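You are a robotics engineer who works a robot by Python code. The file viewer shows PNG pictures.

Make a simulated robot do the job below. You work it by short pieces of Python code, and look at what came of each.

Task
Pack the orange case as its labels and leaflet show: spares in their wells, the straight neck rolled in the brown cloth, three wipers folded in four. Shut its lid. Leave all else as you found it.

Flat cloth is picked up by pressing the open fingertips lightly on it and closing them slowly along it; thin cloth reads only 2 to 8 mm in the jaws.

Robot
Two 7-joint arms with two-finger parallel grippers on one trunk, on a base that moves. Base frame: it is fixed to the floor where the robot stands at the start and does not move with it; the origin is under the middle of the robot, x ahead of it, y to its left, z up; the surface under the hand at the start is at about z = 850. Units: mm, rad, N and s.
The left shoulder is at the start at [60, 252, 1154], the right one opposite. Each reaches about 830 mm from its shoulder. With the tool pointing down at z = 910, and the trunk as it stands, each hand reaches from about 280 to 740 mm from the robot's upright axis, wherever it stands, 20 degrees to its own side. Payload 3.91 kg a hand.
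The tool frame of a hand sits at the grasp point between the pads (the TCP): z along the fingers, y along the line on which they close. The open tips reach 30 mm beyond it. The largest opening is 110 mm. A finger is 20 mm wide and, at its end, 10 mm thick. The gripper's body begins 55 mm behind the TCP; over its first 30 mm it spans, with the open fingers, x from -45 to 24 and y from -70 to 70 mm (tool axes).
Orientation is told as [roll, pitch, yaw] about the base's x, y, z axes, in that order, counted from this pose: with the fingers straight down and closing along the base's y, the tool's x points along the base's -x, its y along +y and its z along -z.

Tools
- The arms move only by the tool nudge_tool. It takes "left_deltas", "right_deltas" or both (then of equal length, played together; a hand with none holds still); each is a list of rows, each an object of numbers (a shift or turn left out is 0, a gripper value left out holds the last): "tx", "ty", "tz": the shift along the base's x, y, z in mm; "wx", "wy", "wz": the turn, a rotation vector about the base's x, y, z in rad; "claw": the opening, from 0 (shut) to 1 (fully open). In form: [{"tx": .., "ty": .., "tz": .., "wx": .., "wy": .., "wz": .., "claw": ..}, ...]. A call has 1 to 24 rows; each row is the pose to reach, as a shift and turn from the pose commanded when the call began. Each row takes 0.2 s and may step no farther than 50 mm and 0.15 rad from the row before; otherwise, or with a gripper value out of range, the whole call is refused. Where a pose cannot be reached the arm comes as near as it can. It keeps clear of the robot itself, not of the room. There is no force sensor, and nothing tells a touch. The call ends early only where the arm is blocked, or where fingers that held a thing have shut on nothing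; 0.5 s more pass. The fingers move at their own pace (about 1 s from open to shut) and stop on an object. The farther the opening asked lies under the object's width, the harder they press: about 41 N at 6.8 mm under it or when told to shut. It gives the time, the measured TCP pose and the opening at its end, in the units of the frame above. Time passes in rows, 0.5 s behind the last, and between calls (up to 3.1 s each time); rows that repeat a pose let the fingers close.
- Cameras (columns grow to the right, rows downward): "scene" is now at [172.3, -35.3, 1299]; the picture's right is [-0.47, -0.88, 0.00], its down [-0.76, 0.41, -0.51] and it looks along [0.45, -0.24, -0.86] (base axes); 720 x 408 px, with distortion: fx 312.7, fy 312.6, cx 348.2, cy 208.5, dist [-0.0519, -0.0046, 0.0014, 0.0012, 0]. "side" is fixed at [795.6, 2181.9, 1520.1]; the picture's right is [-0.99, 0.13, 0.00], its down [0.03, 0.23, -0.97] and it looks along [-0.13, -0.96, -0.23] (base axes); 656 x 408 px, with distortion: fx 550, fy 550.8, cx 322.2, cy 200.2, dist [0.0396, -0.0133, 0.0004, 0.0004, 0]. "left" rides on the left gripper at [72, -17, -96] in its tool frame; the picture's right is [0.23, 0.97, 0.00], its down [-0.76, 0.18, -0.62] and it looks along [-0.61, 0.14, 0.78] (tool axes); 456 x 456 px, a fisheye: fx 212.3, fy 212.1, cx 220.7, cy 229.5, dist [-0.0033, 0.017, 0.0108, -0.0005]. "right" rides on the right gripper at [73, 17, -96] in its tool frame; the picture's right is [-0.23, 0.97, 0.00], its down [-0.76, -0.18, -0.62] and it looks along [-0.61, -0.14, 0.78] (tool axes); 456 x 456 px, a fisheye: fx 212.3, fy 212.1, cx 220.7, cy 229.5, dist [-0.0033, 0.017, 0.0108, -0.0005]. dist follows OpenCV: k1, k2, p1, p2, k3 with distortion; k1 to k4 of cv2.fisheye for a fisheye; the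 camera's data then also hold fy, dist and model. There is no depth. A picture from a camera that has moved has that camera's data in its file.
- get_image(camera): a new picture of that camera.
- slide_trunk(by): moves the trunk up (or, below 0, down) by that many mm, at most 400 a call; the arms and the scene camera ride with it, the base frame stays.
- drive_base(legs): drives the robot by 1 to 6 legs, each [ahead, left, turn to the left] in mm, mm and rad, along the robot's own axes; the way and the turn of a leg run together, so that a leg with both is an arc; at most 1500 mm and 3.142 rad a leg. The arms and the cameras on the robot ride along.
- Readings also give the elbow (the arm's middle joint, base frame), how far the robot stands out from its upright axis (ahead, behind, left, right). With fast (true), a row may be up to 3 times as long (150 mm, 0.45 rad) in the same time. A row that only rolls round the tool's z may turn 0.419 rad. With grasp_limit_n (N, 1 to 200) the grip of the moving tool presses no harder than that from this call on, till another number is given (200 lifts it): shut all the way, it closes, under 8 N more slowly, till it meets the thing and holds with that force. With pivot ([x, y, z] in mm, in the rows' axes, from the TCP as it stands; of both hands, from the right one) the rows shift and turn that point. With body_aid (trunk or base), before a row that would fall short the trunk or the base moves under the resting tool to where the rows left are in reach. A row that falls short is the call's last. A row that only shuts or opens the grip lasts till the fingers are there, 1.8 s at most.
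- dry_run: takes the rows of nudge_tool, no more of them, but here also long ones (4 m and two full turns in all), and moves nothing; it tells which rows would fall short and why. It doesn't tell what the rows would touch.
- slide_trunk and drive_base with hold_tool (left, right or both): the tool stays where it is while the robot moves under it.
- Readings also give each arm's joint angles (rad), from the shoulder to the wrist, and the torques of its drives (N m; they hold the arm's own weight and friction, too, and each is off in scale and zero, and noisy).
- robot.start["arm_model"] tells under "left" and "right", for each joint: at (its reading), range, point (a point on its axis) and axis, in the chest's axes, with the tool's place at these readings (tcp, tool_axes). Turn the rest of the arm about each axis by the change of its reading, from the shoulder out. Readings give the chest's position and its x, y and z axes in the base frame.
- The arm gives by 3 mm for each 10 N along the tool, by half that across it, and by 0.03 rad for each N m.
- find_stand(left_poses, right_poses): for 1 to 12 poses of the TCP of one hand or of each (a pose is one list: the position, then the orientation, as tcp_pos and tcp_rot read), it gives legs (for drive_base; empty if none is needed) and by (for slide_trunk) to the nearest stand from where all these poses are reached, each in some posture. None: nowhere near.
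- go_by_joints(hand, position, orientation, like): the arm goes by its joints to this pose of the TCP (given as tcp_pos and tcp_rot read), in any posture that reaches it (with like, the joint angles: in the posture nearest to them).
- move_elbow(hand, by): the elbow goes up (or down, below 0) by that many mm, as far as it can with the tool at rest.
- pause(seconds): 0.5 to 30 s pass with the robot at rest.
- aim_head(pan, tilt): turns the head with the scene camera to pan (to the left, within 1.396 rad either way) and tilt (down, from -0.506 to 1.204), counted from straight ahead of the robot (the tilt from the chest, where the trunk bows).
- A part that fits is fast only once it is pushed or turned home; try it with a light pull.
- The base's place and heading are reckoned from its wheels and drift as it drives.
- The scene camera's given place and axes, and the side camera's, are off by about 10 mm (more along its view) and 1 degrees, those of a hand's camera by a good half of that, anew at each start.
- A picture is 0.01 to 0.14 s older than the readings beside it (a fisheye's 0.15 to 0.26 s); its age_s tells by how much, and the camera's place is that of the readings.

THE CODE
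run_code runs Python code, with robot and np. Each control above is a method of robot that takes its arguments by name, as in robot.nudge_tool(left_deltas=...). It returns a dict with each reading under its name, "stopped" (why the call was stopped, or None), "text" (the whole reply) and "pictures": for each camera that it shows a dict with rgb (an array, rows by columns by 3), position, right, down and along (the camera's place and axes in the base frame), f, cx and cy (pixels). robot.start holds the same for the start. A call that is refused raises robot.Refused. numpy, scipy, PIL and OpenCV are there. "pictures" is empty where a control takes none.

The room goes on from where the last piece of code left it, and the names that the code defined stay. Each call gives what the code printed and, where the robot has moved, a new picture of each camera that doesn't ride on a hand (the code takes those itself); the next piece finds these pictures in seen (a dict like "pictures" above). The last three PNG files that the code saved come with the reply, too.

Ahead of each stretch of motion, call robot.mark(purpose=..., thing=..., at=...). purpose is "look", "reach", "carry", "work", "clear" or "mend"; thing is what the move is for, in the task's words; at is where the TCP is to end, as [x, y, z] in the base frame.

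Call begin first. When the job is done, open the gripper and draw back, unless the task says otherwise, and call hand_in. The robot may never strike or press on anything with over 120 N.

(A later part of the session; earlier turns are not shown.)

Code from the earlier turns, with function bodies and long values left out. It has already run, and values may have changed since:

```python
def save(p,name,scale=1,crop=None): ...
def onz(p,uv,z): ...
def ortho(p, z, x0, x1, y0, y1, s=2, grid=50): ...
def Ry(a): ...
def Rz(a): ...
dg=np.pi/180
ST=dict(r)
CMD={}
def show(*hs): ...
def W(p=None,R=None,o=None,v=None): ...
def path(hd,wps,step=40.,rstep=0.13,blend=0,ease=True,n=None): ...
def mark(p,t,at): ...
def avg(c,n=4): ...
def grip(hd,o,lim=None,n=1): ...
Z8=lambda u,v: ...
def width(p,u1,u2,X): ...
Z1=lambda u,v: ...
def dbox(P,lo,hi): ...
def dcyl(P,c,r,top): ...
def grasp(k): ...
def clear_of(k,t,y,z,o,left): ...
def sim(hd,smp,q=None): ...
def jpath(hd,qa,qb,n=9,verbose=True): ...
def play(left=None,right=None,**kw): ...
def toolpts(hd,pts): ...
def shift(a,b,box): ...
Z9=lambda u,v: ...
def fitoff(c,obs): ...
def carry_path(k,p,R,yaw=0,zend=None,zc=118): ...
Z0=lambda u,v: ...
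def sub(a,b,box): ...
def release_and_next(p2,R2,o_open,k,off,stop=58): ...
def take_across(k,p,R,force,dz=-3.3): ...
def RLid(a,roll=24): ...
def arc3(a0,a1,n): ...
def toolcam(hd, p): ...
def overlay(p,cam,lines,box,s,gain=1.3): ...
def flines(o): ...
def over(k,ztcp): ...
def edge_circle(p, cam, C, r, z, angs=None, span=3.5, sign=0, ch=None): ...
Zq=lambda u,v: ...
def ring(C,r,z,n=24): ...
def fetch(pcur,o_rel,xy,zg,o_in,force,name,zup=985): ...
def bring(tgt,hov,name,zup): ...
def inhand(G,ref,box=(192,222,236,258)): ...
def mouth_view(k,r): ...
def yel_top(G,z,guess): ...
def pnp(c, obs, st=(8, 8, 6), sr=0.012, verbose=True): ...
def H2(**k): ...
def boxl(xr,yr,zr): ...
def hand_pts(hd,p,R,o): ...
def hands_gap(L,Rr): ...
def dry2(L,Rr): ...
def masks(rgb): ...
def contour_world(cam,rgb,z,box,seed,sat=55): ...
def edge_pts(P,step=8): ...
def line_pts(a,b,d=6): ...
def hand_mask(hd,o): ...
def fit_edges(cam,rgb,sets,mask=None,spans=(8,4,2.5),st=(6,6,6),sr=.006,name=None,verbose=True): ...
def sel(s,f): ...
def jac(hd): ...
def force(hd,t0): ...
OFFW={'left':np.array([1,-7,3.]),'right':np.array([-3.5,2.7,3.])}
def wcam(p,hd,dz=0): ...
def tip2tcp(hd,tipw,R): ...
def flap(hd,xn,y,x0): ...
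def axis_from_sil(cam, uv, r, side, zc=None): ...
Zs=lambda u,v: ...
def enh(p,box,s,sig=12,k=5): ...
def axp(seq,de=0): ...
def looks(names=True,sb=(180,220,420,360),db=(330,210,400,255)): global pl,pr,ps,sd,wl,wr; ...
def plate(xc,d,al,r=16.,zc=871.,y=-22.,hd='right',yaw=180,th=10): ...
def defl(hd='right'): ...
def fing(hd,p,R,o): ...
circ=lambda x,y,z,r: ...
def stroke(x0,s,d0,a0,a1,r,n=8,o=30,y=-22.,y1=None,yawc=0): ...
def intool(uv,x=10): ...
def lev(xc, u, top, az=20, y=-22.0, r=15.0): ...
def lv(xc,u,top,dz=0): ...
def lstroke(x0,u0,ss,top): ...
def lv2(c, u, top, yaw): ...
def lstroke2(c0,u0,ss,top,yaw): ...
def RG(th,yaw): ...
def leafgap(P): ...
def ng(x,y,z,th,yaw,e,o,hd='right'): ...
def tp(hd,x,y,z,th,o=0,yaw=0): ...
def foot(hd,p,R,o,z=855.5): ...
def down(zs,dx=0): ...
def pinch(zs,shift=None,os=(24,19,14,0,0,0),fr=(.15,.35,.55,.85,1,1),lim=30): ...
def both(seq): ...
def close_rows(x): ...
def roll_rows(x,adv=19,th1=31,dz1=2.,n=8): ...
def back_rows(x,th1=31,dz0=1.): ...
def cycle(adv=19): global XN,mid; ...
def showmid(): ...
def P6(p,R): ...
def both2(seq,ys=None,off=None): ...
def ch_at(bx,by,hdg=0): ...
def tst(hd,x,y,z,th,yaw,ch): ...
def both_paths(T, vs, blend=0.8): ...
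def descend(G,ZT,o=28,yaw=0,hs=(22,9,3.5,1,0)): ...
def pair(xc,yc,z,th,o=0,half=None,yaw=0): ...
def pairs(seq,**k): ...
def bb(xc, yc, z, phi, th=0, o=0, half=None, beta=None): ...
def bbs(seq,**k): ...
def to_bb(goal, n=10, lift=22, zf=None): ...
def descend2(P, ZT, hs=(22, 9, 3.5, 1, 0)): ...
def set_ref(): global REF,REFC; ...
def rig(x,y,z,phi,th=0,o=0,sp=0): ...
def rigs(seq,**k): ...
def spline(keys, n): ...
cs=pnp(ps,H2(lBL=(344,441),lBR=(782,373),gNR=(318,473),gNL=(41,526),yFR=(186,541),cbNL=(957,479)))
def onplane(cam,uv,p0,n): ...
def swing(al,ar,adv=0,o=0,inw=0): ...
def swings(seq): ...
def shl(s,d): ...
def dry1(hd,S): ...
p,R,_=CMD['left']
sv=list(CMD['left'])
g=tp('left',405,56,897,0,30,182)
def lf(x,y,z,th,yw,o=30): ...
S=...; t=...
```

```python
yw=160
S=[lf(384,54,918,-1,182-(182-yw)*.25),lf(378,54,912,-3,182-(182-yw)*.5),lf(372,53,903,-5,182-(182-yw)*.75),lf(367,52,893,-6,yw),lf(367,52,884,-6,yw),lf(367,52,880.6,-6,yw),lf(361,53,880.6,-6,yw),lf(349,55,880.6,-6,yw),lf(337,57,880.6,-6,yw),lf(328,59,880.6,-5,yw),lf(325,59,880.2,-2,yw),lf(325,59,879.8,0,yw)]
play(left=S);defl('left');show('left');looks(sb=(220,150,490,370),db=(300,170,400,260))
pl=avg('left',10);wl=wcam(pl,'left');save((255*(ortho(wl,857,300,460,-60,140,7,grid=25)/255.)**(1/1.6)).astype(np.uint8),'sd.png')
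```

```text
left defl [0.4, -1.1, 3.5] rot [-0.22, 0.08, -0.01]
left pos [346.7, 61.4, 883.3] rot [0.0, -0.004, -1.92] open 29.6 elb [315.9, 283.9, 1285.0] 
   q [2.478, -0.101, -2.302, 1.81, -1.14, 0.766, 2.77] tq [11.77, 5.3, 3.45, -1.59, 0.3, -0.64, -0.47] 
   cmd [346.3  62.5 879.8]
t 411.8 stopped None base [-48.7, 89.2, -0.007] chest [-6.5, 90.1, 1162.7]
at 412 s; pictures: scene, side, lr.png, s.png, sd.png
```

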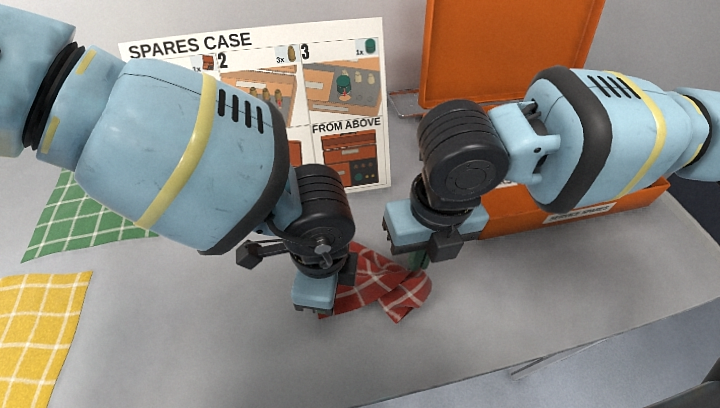

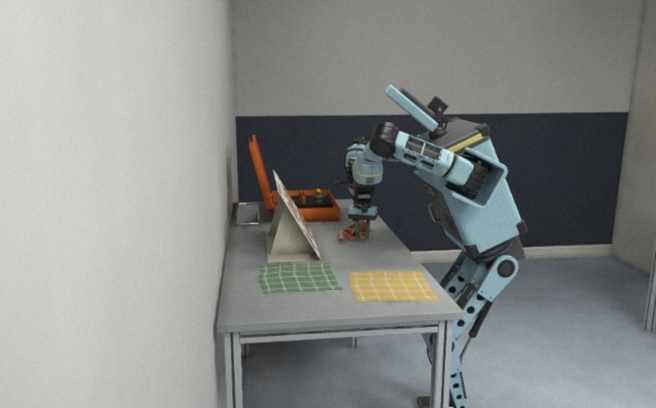

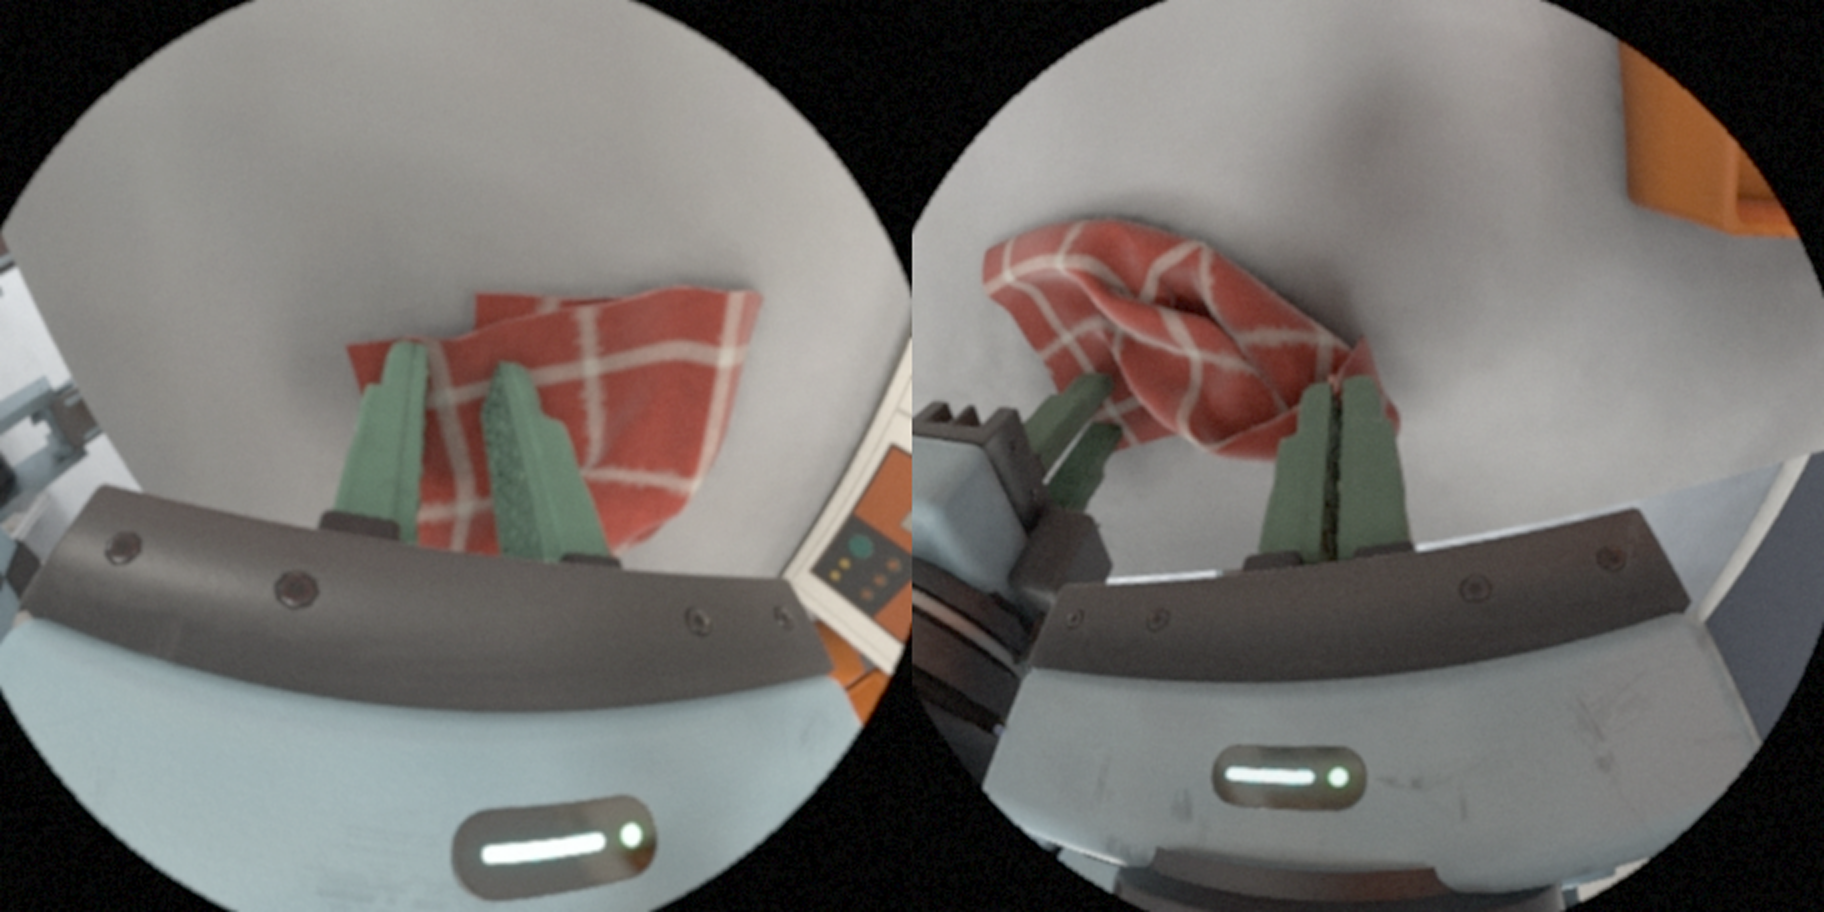

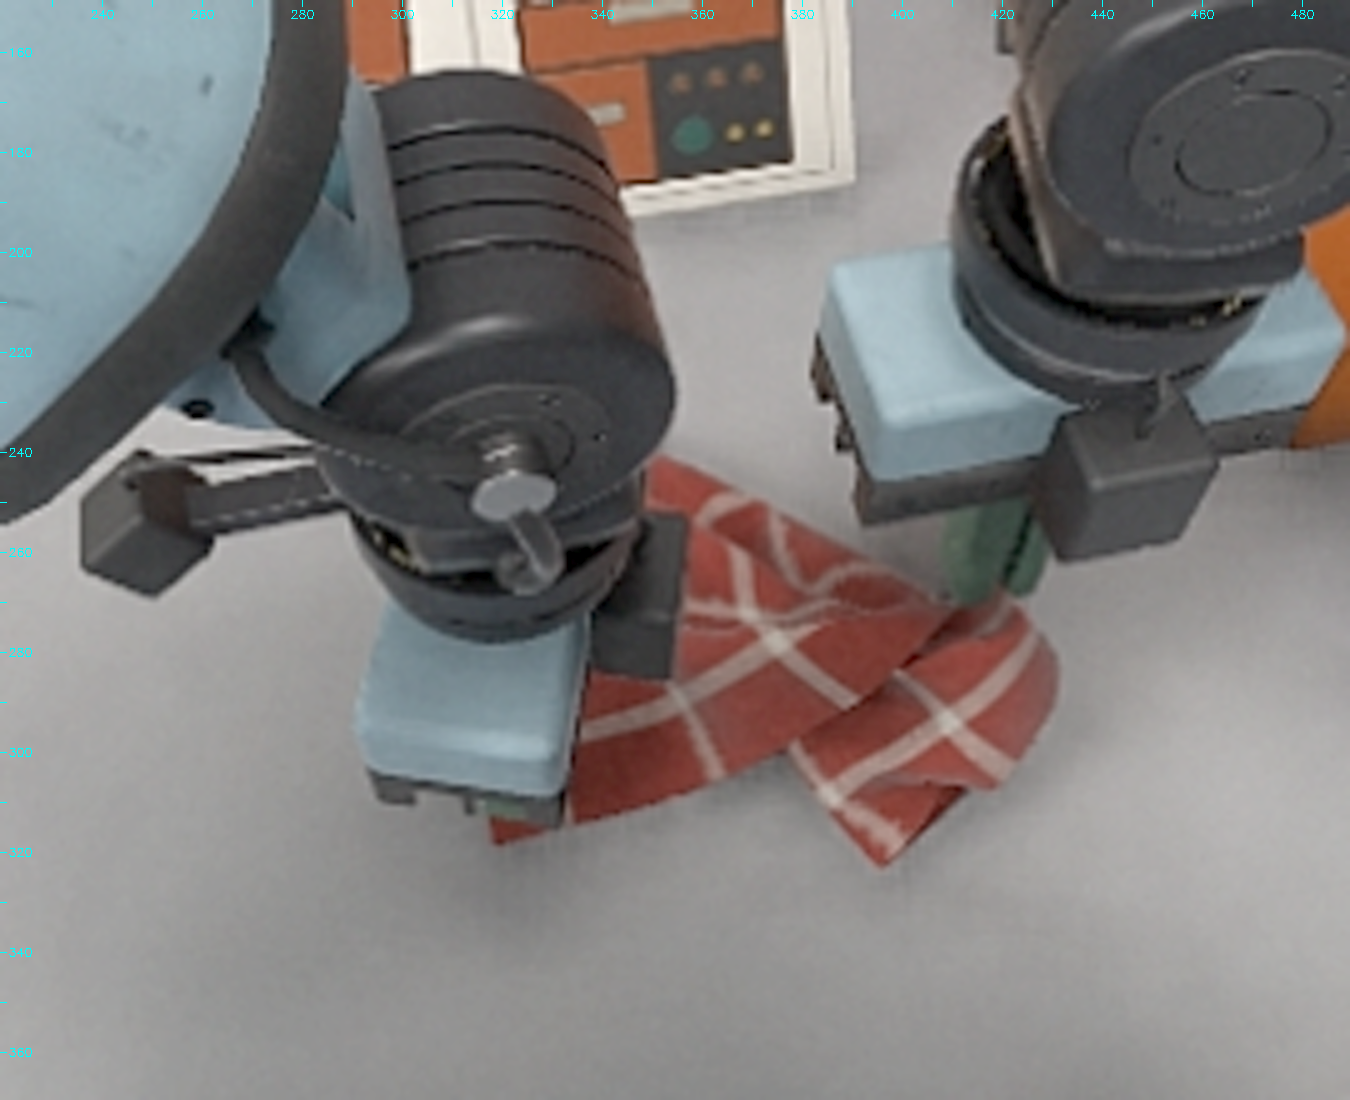

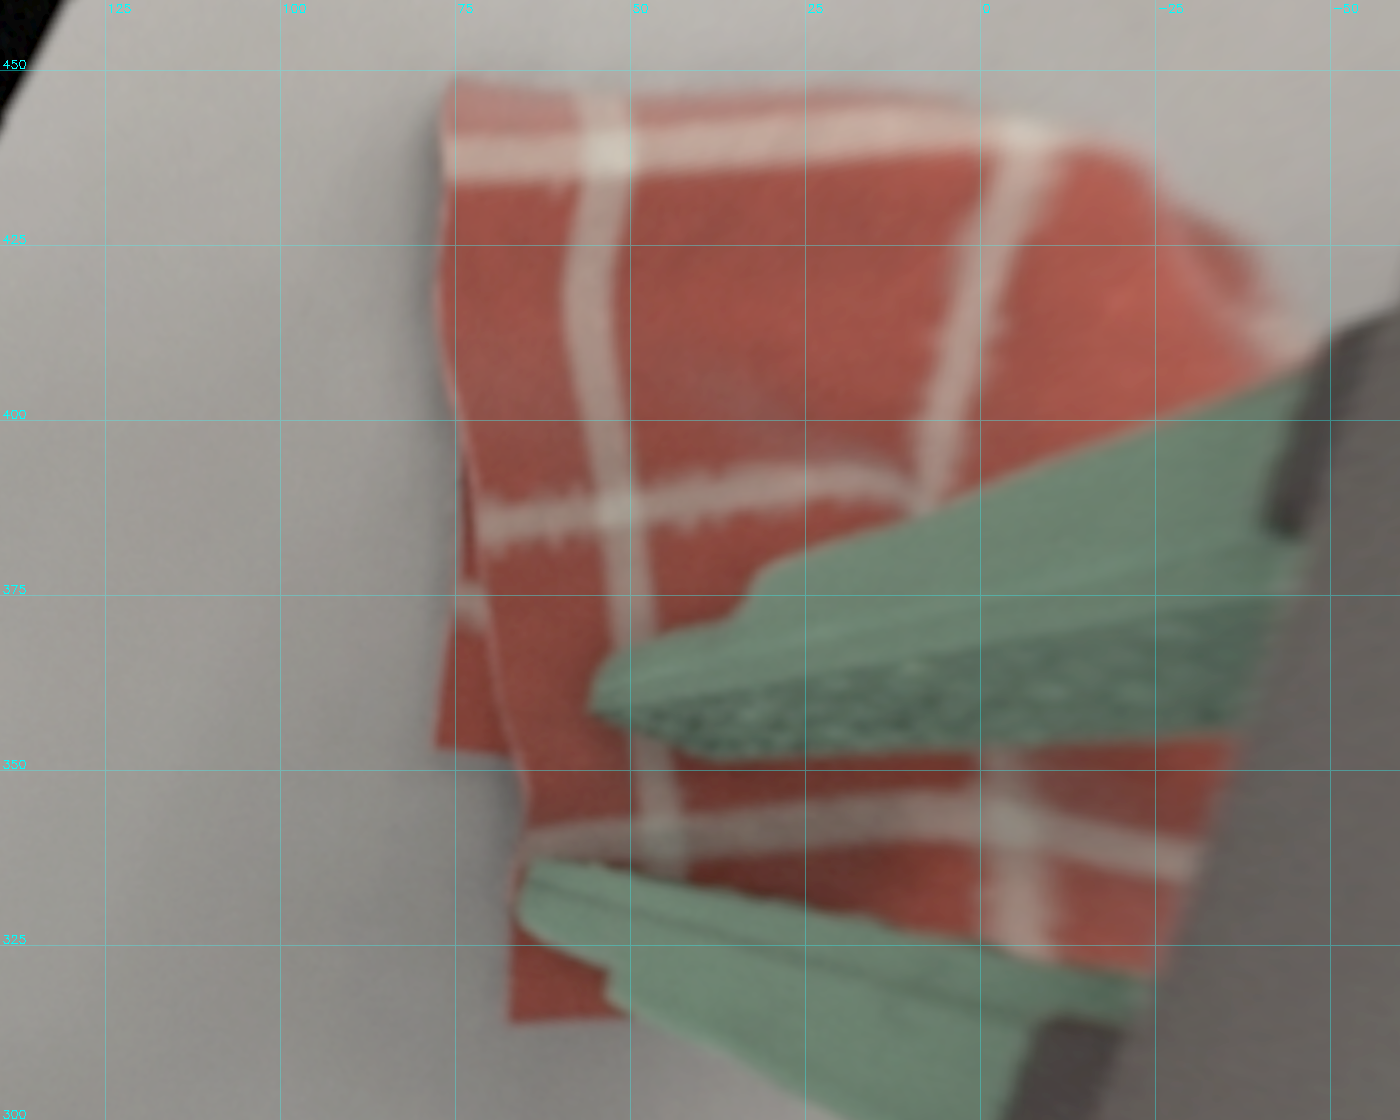

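```python
pinch({'left':880.3},os=(25,21,17,13,0,0),fr=(.3,.6,.9,1,1,1));print(ST['left_opening'])
def tipw(hd): return CMD[hd][0]+OFFW[hd]+CMD[hd][1][:,2]*30
R0={hd:CMD[hd][1] for hd in('left','right')};t0={hd:tipw(hd) for hd in R0};print(t0)
def cor(x,yc,z,th,sp,o=0):
    out={}
    for hd,s in(('left',1),('right',-1)):
        R=Ry(th*dg)@R0[hd];out[hd]=(np.array([x,yc+s*sp/2,z])-OFFW[hd]-R[:,2]*30,R,o)
    return out
if ST['left_opening']>1:
    KL=[(*t0['left'],0,0),(345,62,885,0,0),(360,105,940,-3,0),(390,150,1000,-10,0)]
    KR=[(*t0['right'],0,0),(347,-84,922,0,0),(360,-65,955,-3,0),(390,-40,1000,-10,0)]
    S={}
    for hd,K in(('left',KL),('right',KR)):
        S[hd]=[(np.array([x,y,z])-OFFW[hd]-(Ry(th*dg)@R0[hd])[:,2]*30,Ry(th*dg)@R0[hd],0) for x,y,z,th,_ in spline(K,10)]
    t=dry2(S['left'],S['right']);print(t,[round(np.linalg.norm(a[0]+OFFW['left']-b[0]-OFFW['right'])) for a,b in zip(S['left'],S['right'])])
    if 'every row' in t: play(**S)
show();looks(sb=(180,150,480,400),db=(310,150,420,260))
```

```text
2.3
{'left': array([343.8,  52.2, 853.3]), 'right': array([345., -88., 910.])}
every row is in reach [150, 149, 151, 156, 164, 170, 176, 182, 187, 190]
left pos [388.6, 158.9, 1027.1] rot [0.162, 0.056, -1.918] open 2.3 elb [278.2, 430.9, 1338.1] 
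   q [2.669, 0.354, -2.103, 2.018, -1.269, 1.082, 2.691] tq [13.76, 5.29, 4.55, -3.03, -0.2, 0.58, -0.44] 
   cmd [ 387.3  160.3 1026.5]
right pos [389.9, -32.1, 1028.5] rot [-0.005, 0.171, -3.14] open 2.3 elb [291.1, -333.9, 1213.0] 
   q [2.224, 0.625, -1.613, 2.082, 1.595, -1.532, -1.693] tq [13.84, 0.49, 7.7, -1.42, -0.37, -0.98, -0.17] 
   cmd [ 389.5  -34.  1028.2]
t 417.2 stopped None base [-48.7, 89.2, -0.007] chest [-5.7, 89.9, 1162.4]
at 417 s; pictures: scene, side, lr.png, s.png, sd.png
```

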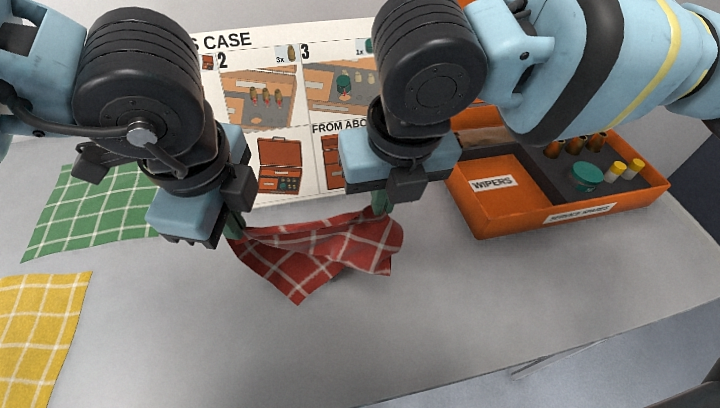

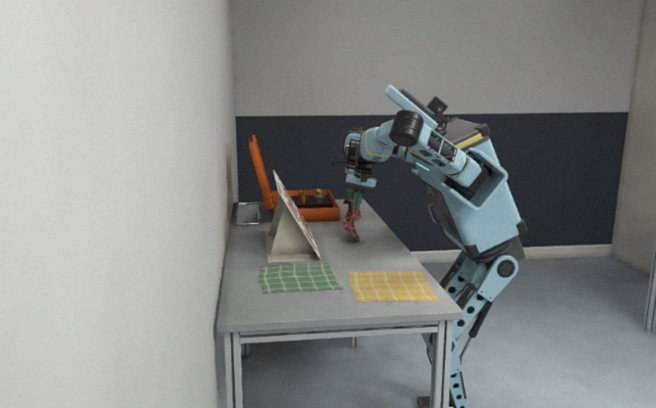

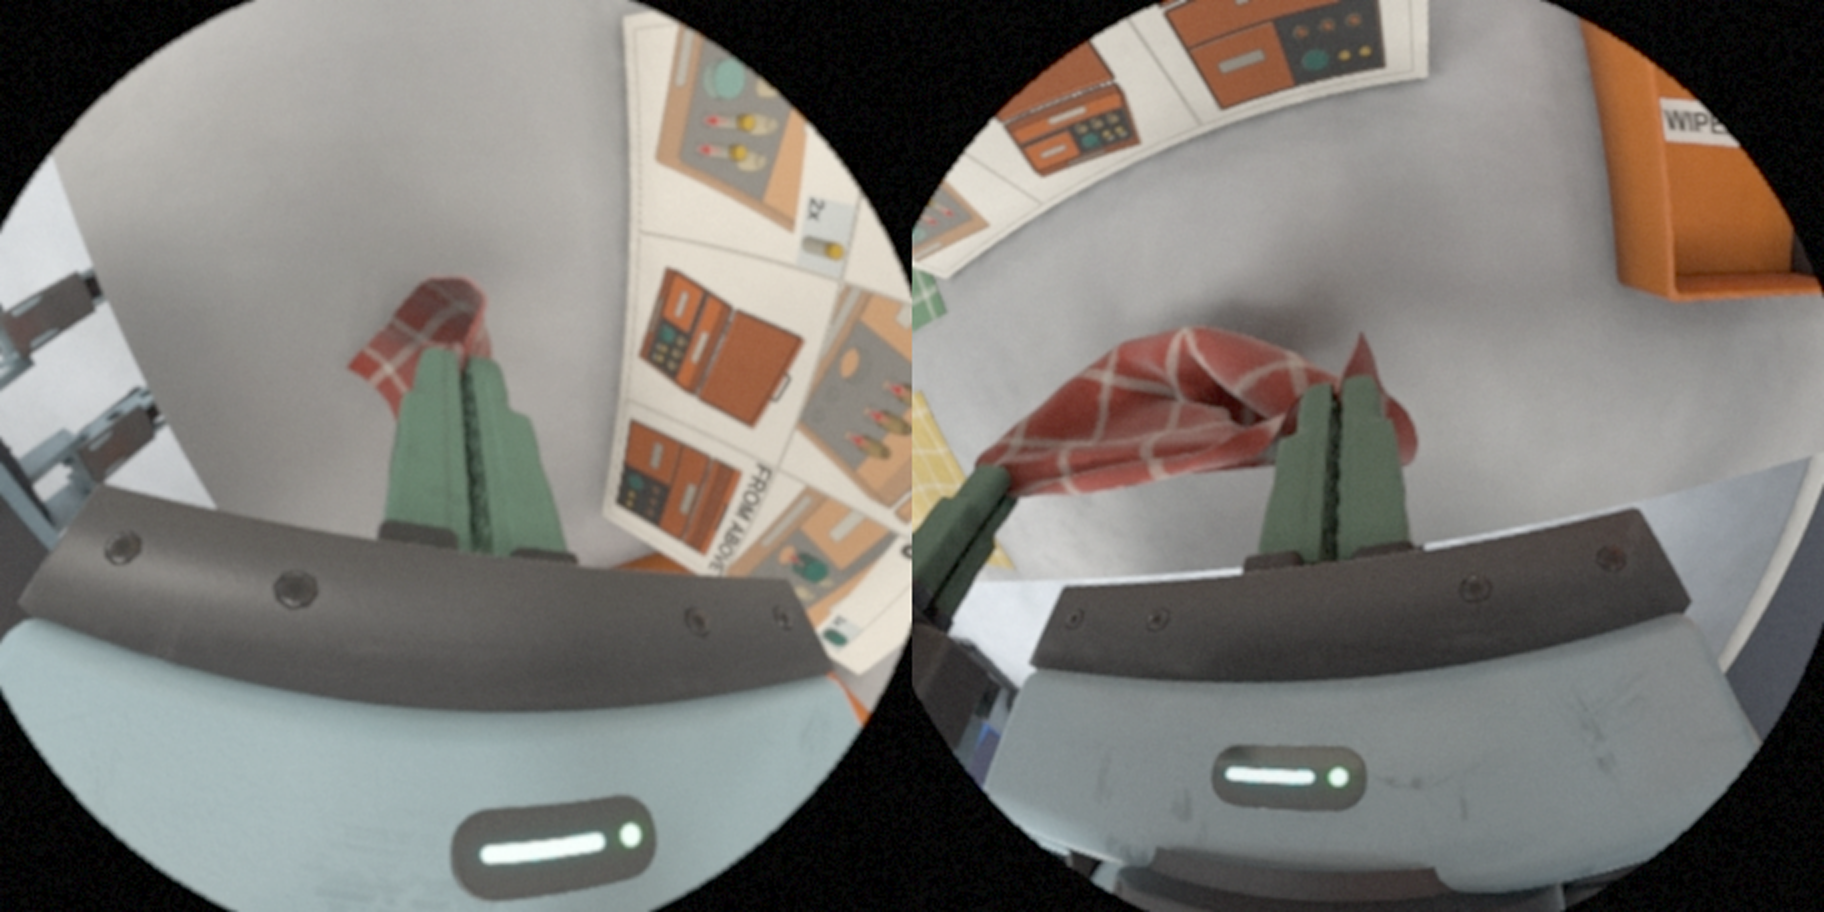

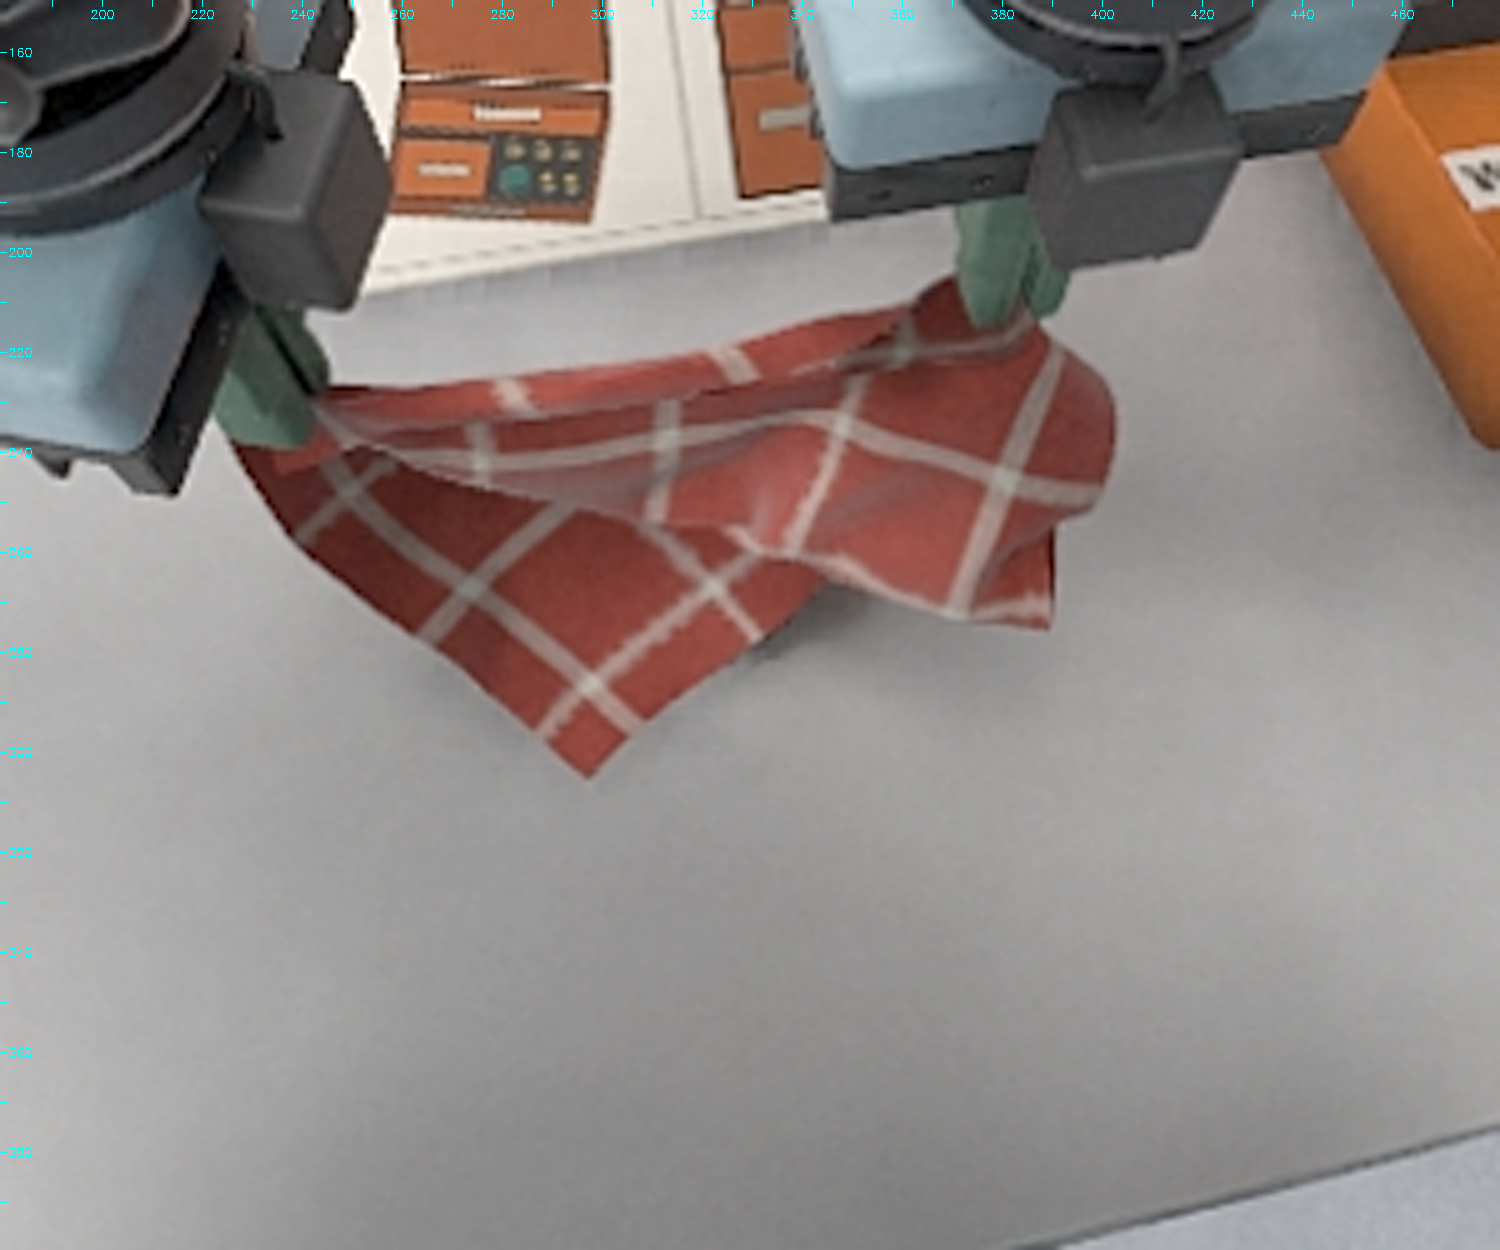

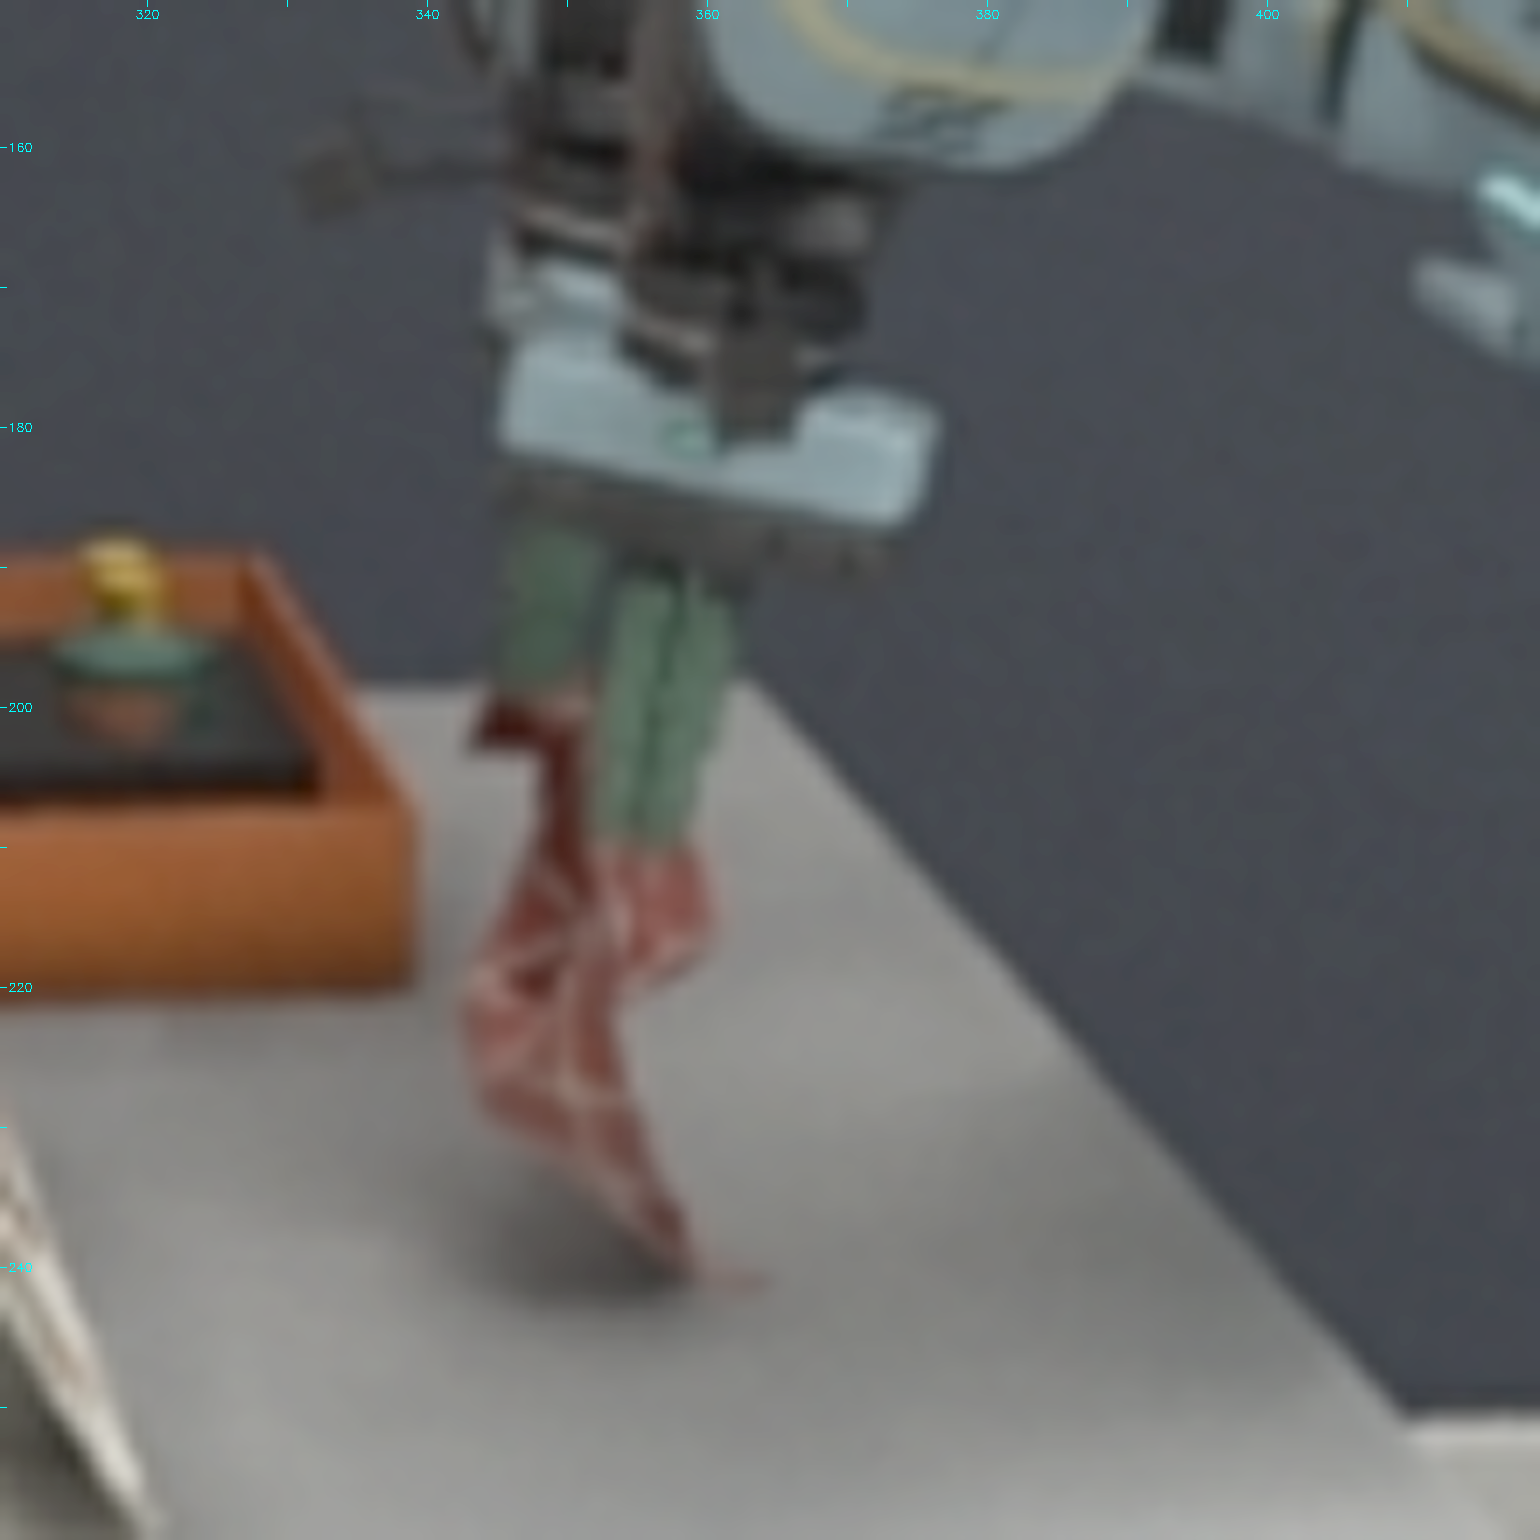

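```python
def seqh(hd,K,n):
    out=[]
    for x,y,z,th,dyaw in spline(K,n):
        R=Ry(th*dg)@Rz(dyaw*dg)@R0[hd];out.append((np.array([x,y,z])-OFFW[hd]-R[:,2]*30,R,0))
    return out
KL=[(390,150,1000,-10,0),(425,140,1035,-10,-10),(458,130,1040,-10,-20),(440,130,1016,-10,-28),(385,130,960,-10,-42),(340,130,912,-10,-52),(318,130,885,-8,-58)]
KR=[(390,-40,1000,-10,0),(425,-45,1035,-10,-5),(458,-53,1040,-10,-10),(440,-53,1016,-10,-14),(385,-53,960,-10,-22),(340,-53,912,-10,-28),(318,-53,885,-8,-32)]
S={'left':seqh('left',KL,15),'right':seqh('right',KR,15)}
t=dry2(S['left'],S['right']);print(t,[round(np.linalg.norm(a[0]+OFFW['left']-b[0]-OFFW['right'])) for a,b in zip(S['left'],S['right'])],hands_gap(S['left'],S['right']))
if 'every row' in t: play(**S)
show();looks(sb=(180,150,480,400),db=(310,150,420,260))
```

```text
every row is in reach [189, 187, 185, 184, 183, 183, 183, 183, 183, 183, 183, 183, 183, 183, 183] [85, 83, 81, 79, 76, 74, 71, 67, 64, 62, 62, 62, 64, 66, 67]
left pos [317.3, 137.5, 912.3] rot [0.039, 0.136, -2.924] open 2.7 elb [321.0, 392.0, 1275.0] 
   q [2.436, 0.232, -2.154, 2.19, -1.634, 0.986, 2.117] tq [13.39, 4.52, 3.22, -0.57, 0.71, 0.98, -0.67] 
   cmd [316.3 140.3 911.7]
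right pos [317.9, -44.8, 913.8] rot [-0.08, 0.117, 2.58] open 2.3 elb [287.0, -351.1, 1151.1] 
   q [2.023, 0.681, -1.777, 2.332, 1.299, -1.428, -0.909] tq [12.16, 2.57, 5.94, -0.14, -0.27, -1.59, -0.08] 
   cmd [318.5 -47.  913.4]
t 420.8 stopped None base [-48.7, 89.2, -0.007] chest [-5.9, 89.7, 1162.4]
at 421 s; pictures: scene, side, lr.png, s.png, sd.png
```

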